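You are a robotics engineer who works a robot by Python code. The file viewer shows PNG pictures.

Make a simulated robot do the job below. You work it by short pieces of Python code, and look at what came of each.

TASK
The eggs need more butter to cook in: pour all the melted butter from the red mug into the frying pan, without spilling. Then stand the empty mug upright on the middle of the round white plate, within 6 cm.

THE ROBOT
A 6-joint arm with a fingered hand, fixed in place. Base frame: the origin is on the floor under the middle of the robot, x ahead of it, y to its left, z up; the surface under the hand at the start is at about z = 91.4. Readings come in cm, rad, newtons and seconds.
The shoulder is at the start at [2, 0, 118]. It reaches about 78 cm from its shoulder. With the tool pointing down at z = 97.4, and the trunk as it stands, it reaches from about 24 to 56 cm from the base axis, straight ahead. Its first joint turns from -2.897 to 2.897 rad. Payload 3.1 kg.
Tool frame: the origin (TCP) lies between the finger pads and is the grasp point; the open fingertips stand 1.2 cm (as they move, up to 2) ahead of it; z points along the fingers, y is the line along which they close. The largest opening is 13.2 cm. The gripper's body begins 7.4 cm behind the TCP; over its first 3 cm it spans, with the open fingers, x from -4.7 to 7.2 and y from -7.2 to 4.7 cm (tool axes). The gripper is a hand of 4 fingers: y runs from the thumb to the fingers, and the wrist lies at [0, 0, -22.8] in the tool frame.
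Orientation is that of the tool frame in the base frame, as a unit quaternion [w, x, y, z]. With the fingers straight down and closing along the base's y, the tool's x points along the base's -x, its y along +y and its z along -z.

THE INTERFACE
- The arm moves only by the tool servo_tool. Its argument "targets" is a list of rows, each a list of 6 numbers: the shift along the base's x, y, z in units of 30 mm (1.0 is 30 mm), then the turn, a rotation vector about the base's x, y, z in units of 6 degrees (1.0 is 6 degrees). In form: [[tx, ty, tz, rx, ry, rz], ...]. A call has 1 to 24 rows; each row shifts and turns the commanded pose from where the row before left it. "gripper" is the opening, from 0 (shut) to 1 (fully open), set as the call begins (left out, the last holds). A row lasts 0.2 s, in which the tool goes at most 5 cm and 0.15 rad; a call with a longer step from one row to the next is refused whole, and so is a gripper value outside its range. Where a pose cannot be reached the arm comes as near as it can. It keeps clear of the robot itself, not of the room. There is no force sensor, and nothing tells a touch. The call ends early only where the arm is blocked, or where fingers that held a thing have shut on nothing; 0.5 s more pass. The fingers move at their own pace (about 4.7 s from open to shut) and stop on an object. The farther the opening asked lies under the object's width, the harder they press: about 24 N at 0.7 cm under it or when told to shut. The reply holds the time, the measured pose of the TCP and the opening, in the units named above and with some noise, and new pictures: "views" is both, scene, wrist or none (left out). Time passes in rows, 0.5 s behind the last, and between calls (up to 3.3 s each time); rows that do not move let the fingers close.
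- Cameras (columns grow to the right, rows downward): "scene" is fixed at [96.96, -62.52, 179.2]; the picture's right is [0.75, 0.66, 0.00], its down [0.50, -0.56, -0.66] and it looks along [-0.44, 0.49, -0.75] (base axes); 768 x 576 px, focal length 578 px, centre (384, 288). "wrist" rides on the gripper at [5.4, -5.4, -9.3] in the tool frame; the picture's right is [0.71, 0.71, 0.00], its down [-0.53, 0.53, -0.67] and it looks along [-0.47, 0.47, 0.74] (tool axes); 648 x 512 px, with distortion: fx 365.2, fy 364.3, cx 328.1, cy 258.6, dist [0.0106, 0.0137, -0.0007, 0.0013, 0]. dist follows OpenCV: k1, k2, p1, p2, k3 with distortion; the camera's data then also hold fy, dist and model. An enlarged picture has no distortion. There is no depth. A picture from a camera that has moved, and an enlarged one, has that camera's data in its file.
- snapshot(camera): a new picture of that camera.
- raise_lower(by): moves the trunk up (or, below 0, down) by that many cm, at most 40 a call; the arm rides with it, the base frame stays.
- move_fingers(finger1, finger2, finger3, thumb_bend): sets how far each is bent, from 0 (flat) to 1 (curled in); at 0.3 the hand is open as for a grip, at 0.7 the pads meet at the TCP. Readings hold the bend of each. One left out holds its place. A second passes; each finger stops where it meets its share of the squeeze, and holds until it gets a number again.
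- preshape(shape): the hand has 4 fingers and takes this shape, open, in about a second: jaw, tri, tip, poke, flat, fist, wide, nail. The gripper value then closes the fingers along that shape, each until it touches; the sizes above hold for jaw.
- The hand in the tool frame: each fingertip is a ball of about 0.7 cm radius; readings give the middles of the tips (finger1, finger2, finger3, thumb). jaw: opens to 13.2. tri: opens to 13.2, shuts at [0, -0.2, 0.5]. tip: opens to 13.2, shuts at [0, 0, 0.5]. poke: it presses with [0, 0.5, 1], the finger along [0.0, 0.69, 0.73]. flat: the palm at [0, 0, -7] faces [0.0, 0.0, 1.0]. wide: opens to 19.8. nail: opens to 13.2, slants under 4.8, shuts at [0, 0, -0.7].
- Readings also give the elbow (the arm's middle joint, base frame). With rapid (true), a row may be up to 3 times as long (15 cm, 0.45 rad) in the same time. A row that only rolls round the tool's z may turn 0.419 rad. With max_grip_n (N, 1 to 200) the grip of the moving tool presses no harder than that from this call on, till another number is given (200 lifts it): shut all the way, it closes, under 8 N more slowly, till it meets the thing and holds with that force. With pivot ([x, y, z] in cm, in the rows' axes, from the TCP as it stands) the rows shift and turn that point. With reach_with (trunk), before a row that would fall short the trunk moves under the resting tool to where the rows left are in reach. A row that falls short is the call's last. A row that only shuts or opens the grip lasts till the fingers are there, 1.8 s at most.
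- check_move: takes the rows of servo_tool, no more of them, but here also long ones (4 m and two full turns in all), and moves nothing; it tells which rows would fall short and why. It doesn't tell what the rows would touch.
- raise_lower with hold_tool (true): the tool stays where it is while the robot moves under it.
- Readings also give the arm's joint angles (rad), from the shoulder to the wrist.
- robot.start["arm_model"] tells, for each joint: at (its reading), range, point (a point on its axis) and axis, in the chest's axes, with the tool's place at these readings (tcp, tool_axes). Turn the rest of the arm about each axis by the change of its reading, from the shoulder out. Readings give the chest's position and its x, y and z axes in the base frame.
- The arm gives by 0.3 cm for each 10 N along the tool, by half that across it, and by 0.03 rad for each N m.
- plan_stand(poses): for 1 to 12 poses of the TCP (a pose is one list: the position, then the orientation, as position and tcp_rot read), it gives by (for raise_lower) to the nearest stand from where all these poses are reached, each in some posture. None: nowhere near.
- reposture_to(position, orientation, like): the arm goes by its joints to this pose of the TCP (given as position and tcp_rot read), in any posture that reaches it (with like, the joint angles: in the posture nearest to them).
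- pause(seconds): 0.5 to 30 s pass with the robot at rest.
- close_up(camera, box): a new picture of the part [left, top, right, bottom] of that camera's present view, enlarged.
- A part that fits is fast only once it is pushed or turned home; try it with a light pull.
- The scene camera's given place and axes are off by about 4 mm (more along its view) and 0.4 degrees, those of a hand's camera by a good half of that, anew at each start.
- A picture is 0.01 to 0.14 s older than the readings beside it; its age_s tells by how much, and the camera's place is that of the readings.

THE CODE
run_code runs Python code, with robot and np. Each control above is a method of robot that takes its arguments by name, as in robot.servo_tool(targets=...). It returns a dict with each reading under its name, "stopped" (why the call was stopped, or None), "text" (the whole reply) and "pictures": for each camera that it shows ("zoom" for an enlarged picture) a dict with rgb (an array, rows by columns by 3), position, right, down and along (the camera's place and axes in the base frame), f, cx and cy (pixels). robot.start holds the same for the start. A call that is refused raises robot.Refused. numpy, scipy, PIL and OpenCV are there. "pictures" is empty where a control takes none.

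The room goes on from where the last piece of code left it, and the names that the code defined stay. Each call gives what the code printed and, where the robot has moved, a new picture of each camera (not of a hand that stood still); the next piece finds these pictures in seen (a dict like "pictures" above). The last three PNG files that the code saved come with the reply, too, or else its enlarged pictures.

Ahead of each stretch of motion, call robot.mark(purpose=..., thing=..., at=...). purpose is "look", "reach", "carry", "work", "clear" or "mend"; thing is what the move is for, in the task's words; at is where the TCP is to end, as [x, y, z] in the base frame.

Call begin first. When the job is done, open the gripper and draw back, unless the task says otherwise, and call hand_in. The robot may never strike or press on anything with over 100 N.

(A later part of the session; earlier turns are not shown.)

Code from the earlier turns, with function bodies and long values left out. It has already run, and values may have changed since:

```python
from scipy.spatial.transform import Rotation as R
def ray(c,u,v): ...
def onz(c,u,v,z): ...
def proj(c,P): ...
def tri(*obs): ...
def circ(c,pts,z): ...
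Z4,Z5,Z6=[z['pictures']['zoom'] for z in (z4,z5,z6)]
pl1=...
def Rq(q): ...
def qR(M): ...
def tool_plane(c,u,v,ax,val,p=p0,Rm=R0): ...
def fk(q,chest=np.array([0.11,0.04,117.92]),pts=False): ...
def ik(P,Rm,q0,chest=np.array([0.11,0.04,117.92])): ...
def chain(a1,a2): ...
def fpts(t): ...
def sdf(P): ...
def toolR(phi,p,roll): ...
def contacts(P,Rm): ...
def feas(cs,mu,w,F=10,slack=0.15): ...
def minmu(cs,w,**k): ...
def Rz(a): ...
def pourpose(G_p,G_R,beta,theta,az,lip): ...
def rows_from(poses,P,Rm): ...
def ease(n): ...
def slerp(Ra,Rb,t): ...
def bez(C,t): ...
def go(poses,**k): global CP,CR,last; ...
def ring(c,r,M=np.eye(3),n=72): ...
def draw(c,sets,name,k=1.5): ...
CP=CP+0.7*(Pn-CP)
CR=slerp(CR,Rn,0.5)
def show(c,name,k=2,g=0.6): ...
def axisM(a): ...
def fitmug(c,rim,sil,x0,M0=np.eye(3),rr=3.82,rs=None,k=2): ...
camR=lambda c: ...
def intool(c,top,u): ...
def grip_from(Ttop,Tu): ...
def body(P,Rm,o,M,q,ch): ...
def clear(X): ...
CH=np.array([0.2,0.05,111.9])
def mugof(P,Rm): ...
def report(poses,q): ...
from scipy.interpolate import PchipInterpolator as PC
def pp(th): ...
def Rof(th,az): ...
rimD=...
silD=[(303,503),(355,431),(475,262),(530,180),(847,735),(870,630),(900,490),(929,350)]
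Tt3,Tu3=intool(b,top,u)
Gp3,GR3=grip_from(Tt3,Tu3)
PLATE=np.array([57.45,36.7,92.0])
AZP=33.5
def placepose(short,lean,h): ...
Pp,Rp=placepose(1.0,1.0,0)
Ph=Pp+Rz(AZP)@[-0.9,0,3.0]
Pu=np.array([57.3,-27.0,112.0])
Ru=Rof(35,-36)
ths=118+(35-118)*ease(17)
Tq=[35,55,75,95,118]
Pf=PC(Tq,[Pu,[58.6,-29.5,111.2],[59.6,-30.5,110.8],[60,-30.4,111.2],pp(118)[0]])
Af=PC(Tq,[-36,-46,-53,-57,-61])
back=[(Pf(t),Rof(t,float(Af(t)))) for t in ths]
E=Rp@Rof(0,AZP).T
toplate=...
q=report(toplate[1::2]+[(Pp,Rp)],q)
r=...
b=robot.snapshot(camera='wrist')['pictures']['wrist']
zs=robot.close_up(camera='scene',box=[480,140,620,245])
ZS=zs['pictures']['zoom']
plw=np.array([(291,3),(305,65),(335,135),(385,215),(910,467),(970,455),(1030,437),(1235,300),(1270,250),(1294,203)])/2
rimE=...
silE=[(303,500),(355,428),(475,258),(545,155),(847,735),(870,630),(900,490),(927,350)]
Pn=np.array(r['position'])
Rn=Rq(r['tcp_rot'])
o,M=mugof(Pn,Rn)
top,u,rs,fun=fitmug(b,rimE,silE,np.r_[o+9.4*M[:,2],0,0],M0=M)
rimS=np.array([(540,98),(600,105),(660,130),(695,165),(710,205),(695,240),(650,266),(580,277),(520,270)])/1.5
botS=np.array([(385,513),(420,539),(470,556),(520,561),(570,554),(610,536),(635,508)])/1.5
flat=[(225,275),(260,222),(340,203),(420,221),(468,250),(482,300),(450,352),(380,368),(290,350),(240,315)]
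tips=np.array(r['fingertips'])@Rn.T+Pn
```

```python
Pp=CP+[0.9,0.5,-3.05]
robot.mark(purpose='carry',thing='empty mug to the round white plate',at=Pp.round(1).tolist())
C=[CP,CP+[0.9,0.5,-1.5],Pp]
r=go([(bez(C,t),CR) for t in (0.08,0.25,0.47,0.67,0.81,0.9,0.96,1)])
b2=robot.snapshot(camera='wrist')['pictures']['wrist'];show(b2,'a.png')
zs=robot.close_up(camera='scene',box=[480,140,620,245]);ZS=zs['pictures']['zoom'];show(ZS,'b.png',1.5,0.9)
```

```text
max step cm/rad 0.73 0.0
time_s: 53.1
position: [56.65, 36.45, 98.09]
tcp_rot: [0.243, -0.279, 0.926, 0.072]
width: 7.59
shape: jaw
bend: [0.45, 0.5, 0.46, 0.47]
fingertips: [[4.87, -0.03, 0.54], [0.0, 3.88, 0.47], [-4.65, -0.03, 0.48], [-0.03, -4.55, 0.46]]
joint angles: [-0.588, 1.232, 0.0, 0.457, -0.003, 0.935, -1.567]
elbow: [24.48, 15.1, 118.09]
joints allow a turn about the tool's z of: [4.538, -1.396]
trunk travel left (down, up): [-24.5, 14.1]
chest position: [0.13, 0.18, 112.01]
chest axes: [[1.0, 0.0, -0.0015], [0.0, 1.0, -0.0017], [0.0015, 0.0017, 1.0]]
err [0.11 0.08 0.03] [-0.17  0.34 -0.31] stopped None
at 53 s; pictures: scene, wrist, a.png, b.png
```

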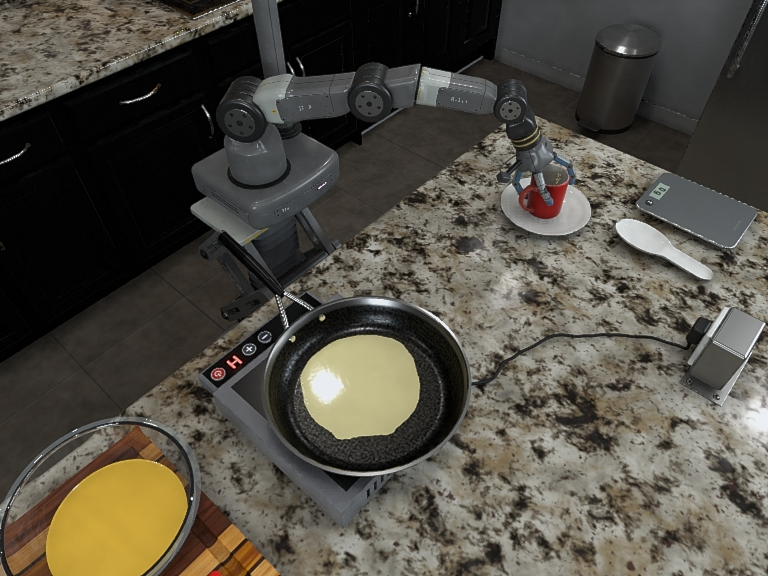

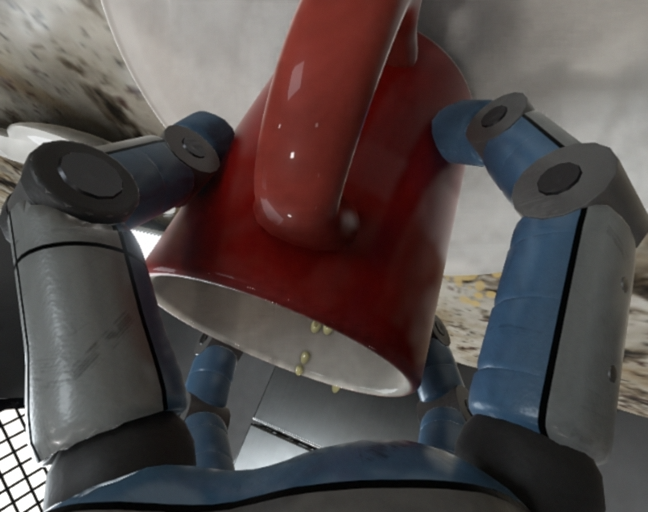

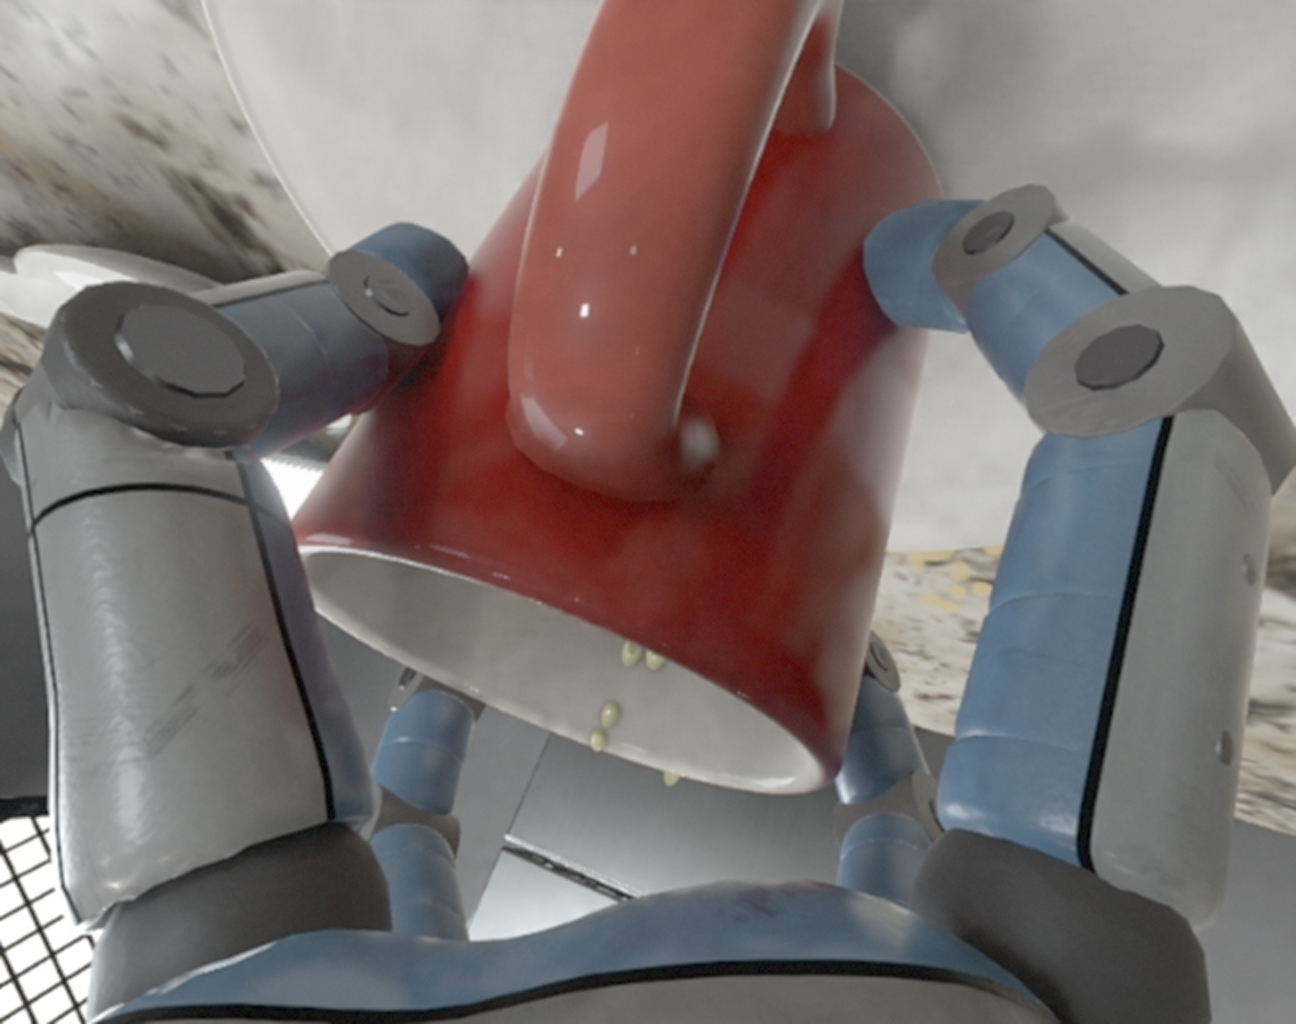

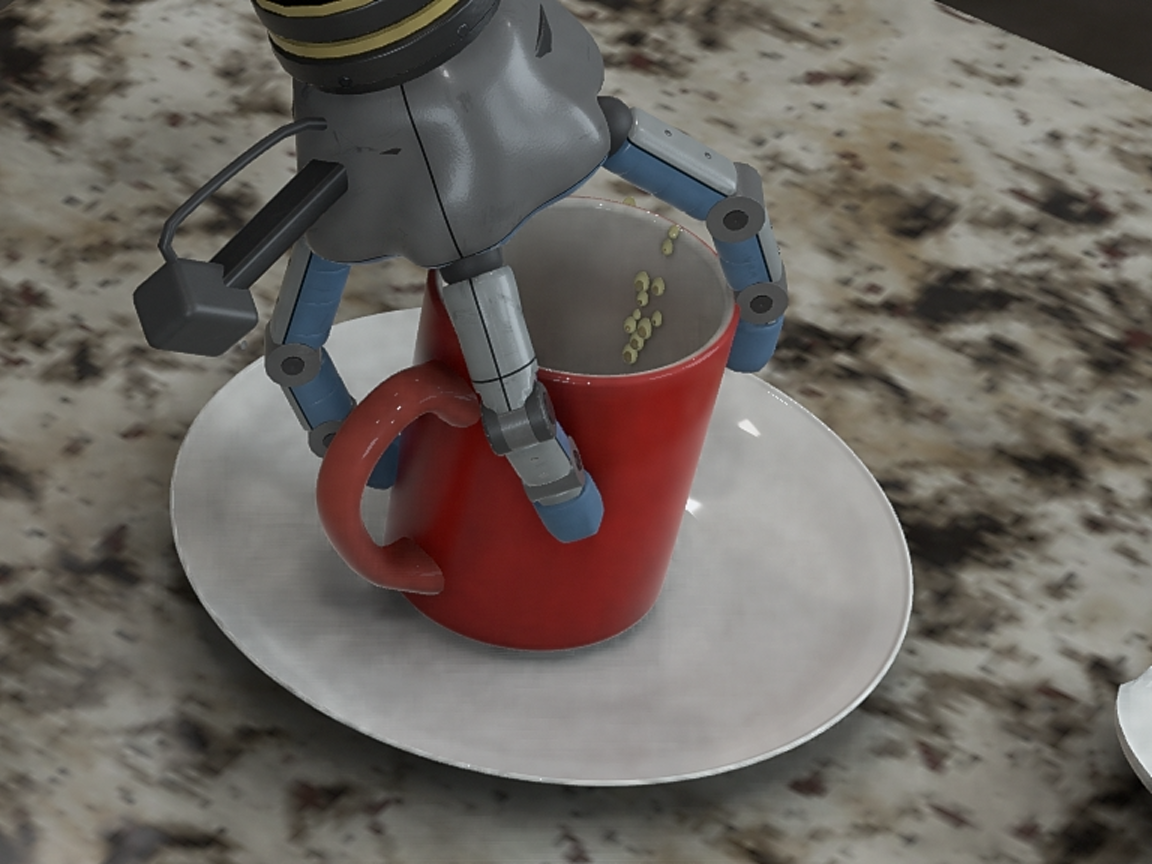

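```python
Pr=CP+[0,0,-0.2]
Pout=Pr+Rz(AZP)@[-6,0,17]
robot.mark(purpose='clear',thing='empty mug',at=Pout.round(1).tolist())
r=go([(Pr,CR)]*9,gripper=1.0)
zs=robot.close_up(camera='scene',box=[480,140,620,245]);ZS=zs['pictures']['zoom'];show(ZS,'b.png',1.5,0.9)
```

```text
max step cm/rad 0.2 0.0
time_s: 55.0
position: [56.66, 36.46, 97.79]
tcp_rot: [0.244, -0.28, 0.926, 0.072]
width: 13.18
shape: jaw
bend: [0.3, 0.3, 0.29, 0.3]
fingertips: [[7.31, 0.02, 0.48], [0.01, 7.25, 0.51], [-7.32, 0.05, 0.49], [0.0, -7.34, 0.59]]
joint angles: [-0.588, 1.229, 0.0, 0.476, -0.003, 0.922, -1.567]
elbow: [24.76, 14.84, 118.01]
joints allow a turn about the tool's z of: [4.538, -1.396]
trunk travel left (down, up): [-24.5, 14.1]
chest position: [0.12, 0.17, 112.01]
chest axes: [[1.0, 0.0, -0.0014], [0.0, 1.0, -0.0016], [0.0014, 0.0016, 1.0]]
err [ 0.12  0.09 -0.07] [-0.17  0.22 -0.21] stopped None
at 55 s; pictures: scene, wrist, b.png
```

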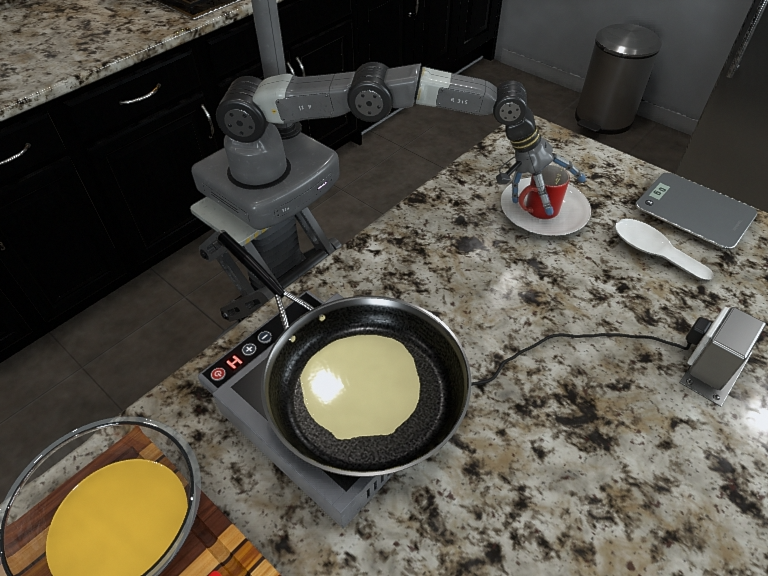

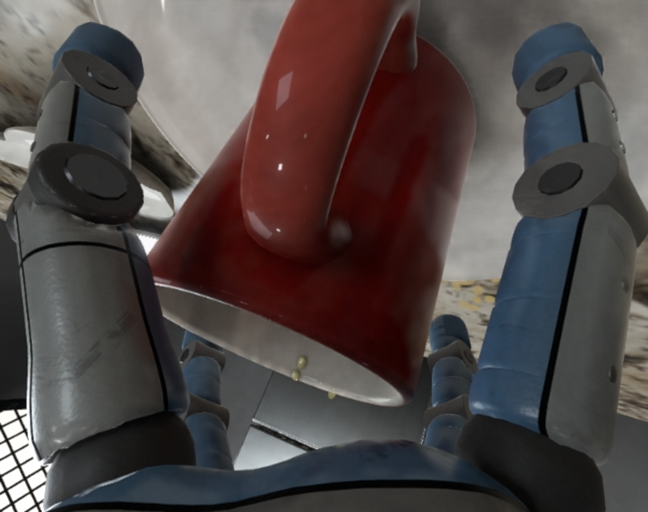

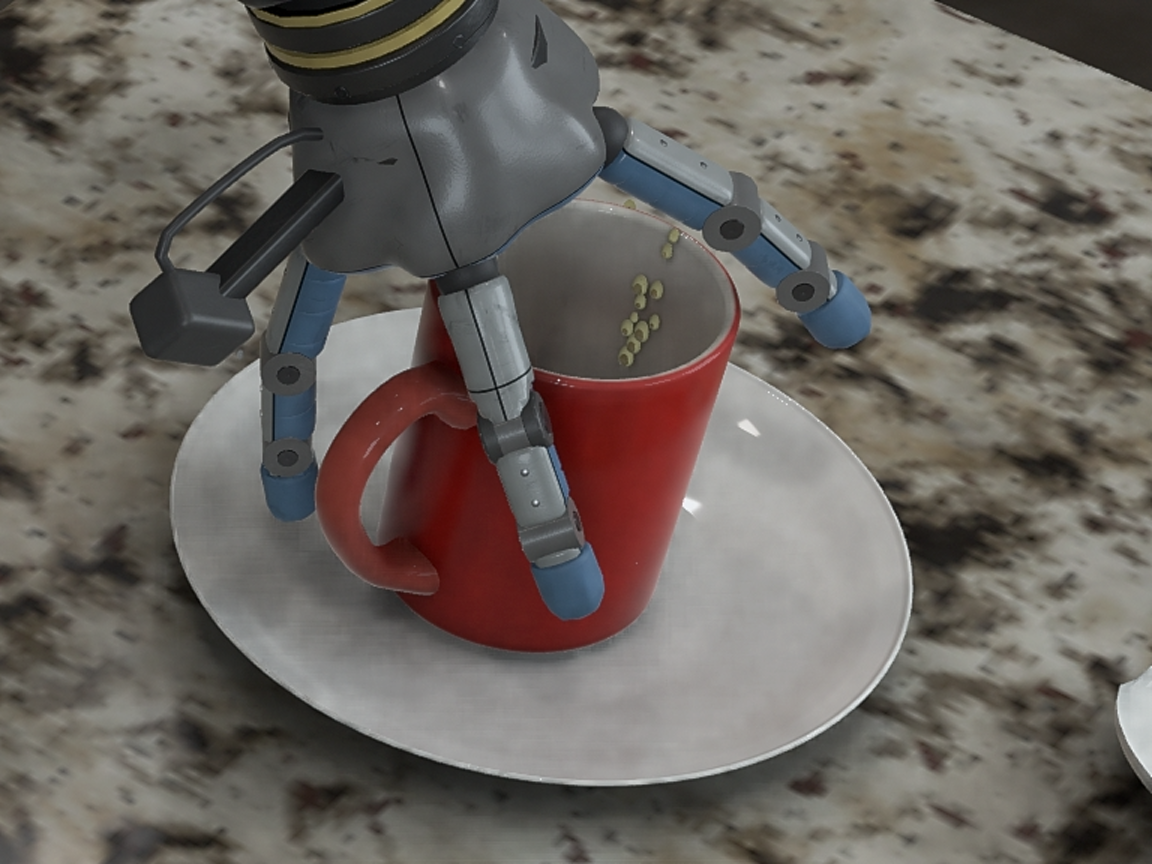

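```python
Pout=Pr+Rz(AZP)@[-8,0,20.5]
robot.mark(purpose='clear',thing='empty mug',at=Pout.round(1).tolist())
ps=[(bez([CP,Pout],t),CR) for t in ease(12)]
print(ik(Pout,CR,np.array(r['joint angles']),CH))
r=go(ps)
zs=robot.close_up(camera='scene',box=[480,140,620,245]);ZS=zs['pictures']['zoom'];show(ZS,'a.png',1.5,0.9)
zw=robot.close_up(camera='wrist',box=[250,0,460,166]);ZW=zw['pictures']['zoom'];show(ZW,'b.png',1.5,0.8)
zp=robot.close_up(camera='scene',box=[180,200,520,540]);show(zp['pictures']['zoom'],'c.png',1.5,0.9)
```

```text
(array([-0.59,  0.68,  0.  ,  0.77, -0.  ,  1.18, -1.57]), np.float64(3.5330157216295004e-14))
max step cm/rad 2.79 0.0
time_s: 57.8
position: [49.76, 31.92, 118.26]
tcp_rot: [0.244, -0.28, 0.926, 0.072]
width: 13.18
shape: jaw
bend: [0.3, 0.3, 0.3, 0.3]
fingertips: [[7.31, 0.02, 0.48], [0.01, 7.25, 0.51], [-7.32, 0.05, 0.49], [0.0, -7.34, 0.59]]
joint angles: [-0.588, 0.668, 0.0, 0.777, -0.003, 1.182, -1.567]
elbow: [18.27, 11.01, 131.58]
joints allow a turn about the tool's z of: [4.538, -1.396]
trunk travel left (down, up): [-24.5, 14.1]
chest position: [0.17, 0.13, 112.07]
chest axes: [[1.0, 0.0, -0.0012], [0.0, 1.0, -0.0015], [0.0012, 0.0015, 1.0]]
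err [-0.1  -0.04 -0.1 ] [-0.17  0.22 -0.21] stopped None
at 58 s; pictures: scene, wrist, a.png, b.png, c.png
```

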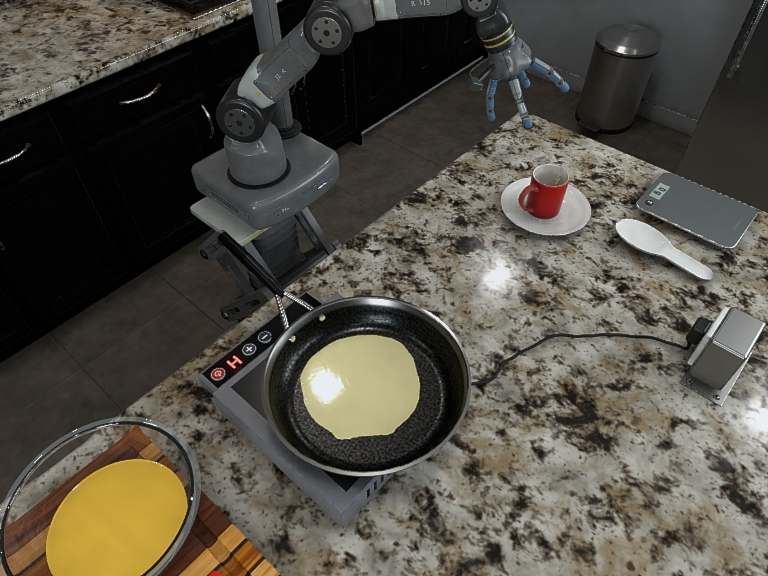

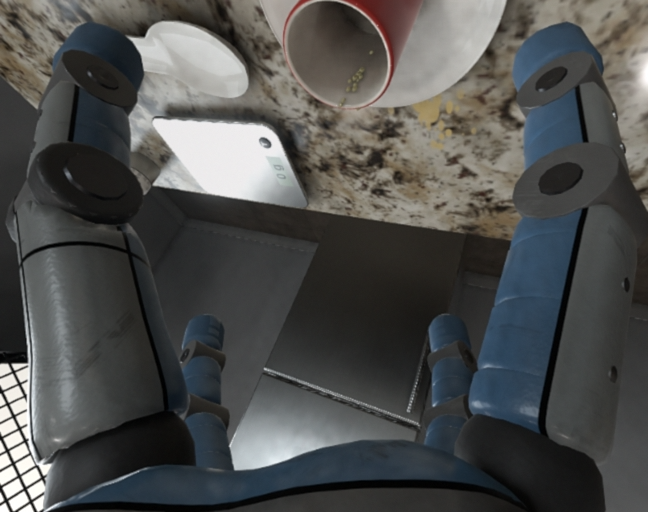

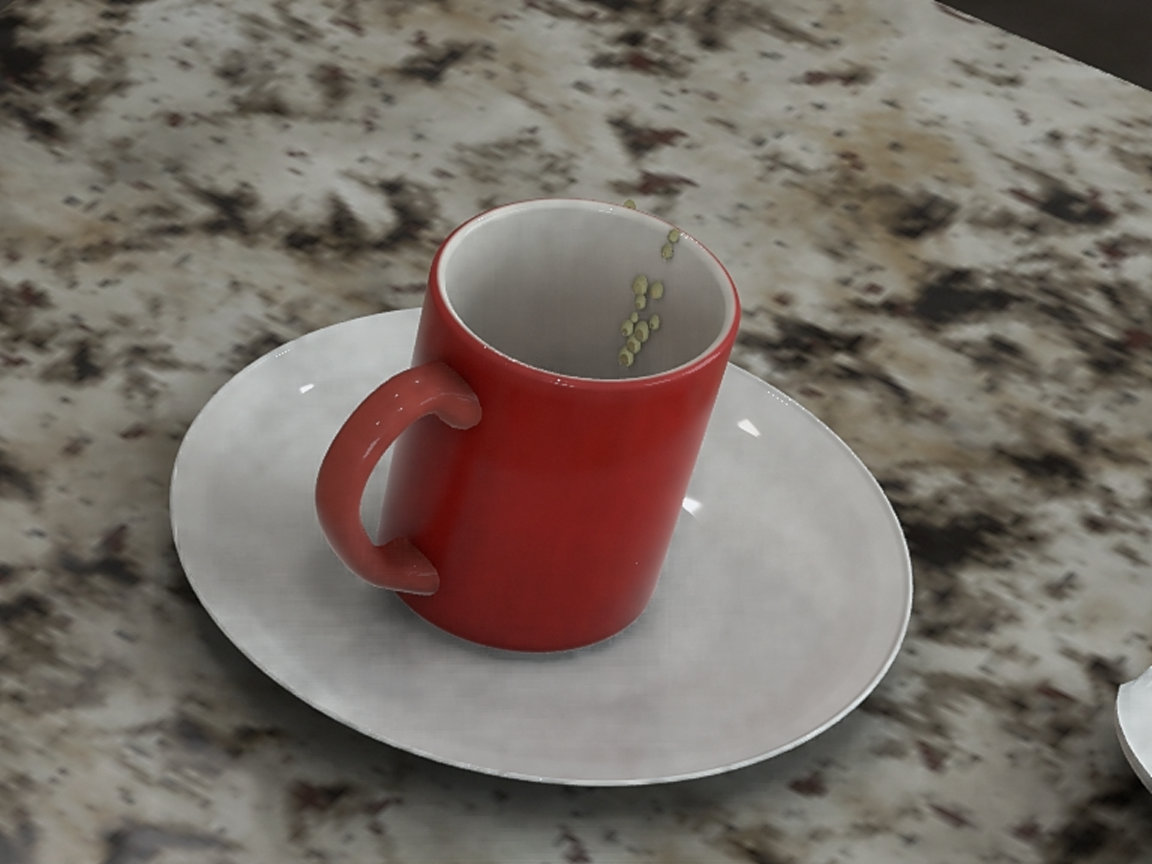

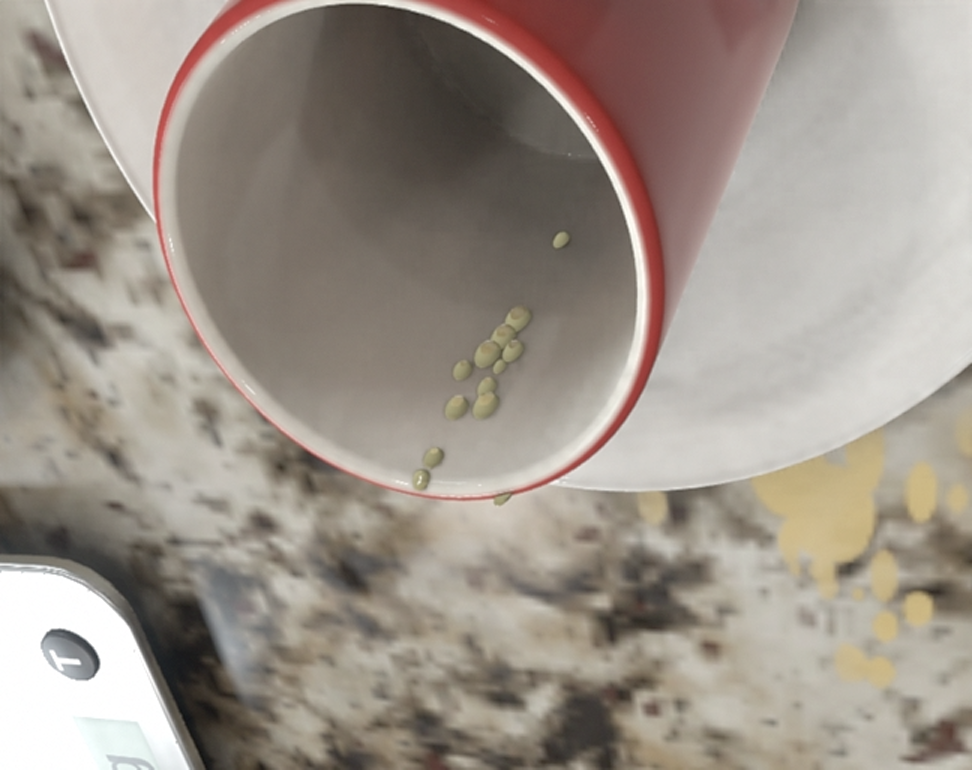

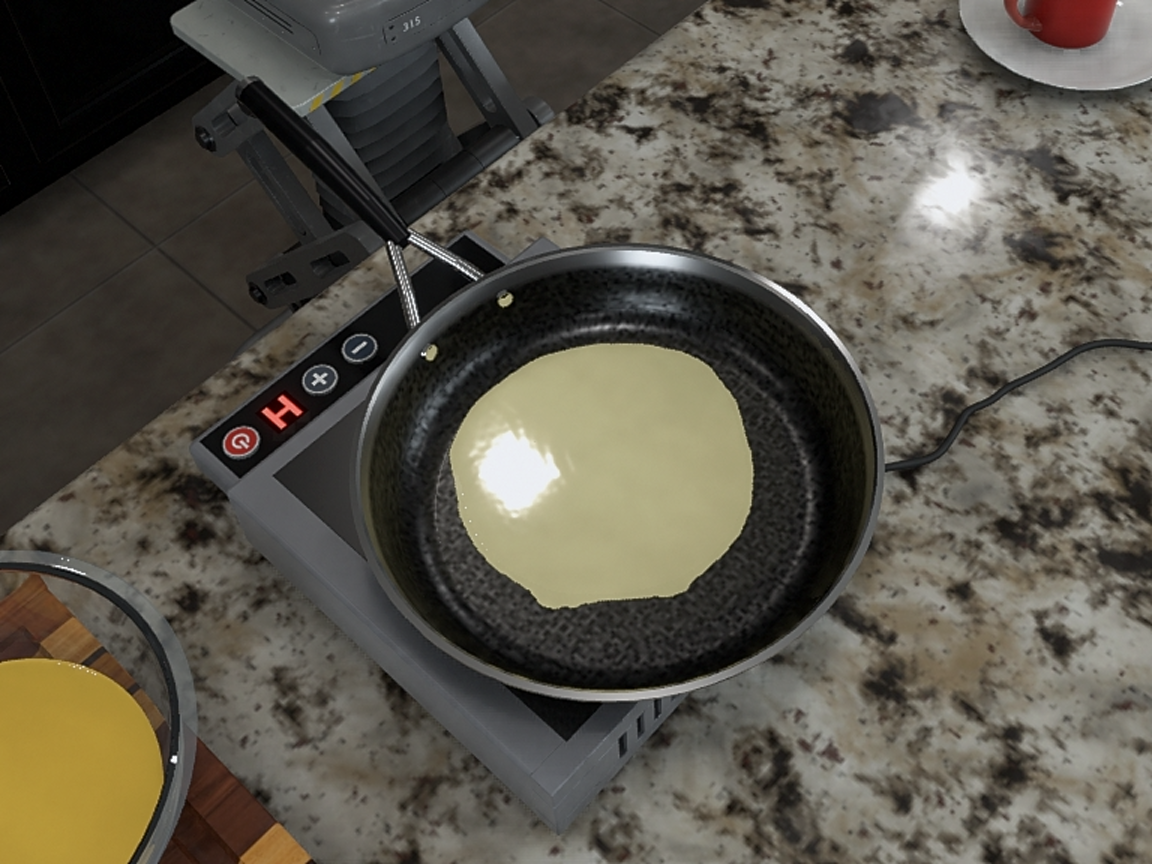

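```python
rimF=np.array([(437,272),(455,232),(500,207),(555,198),(620,205),(680,230),(720,268),(732,308),(710,350),(660,375),(600,381),(530,367),(470,332),(445,300)])/1.5
botF=np.array([(405,603),(440,630),(490,647),(540,652),(590,644),(630,624),(648,603)])/1.5
plF=np.array([(170,495),(200,410),(280,345),(380,312),(780,392),(860,455),(905,530),(912,590),(880,670),(800,738),(700,775),(600,785),(480,772),(360,730),(250,660),(190,575)])/1.5
print('mug rim',circ(ZS,rimF,101.4),'foot',circ(ZS,botF,92.0),'plate',circ(ZS,plF,93.4),'plate at start',circ(Z4,pl1,93.4))
```

```text
mug rim (array([57.22, 37.02,  3.84]), np.float64(0.06)) foot (array([57.25, 37.08,  3.8 ]), np.float64(0.05)) plate (array([57.75, 36.95, 10.03]), np.float64(0.15)) plate at start (array([57.79, 36.88, 10.03]), np.float64(0.11))
at 58 s; pictures: none, as the robot has not moved
```

Request:
hand_in()

```text
Handed in.
```

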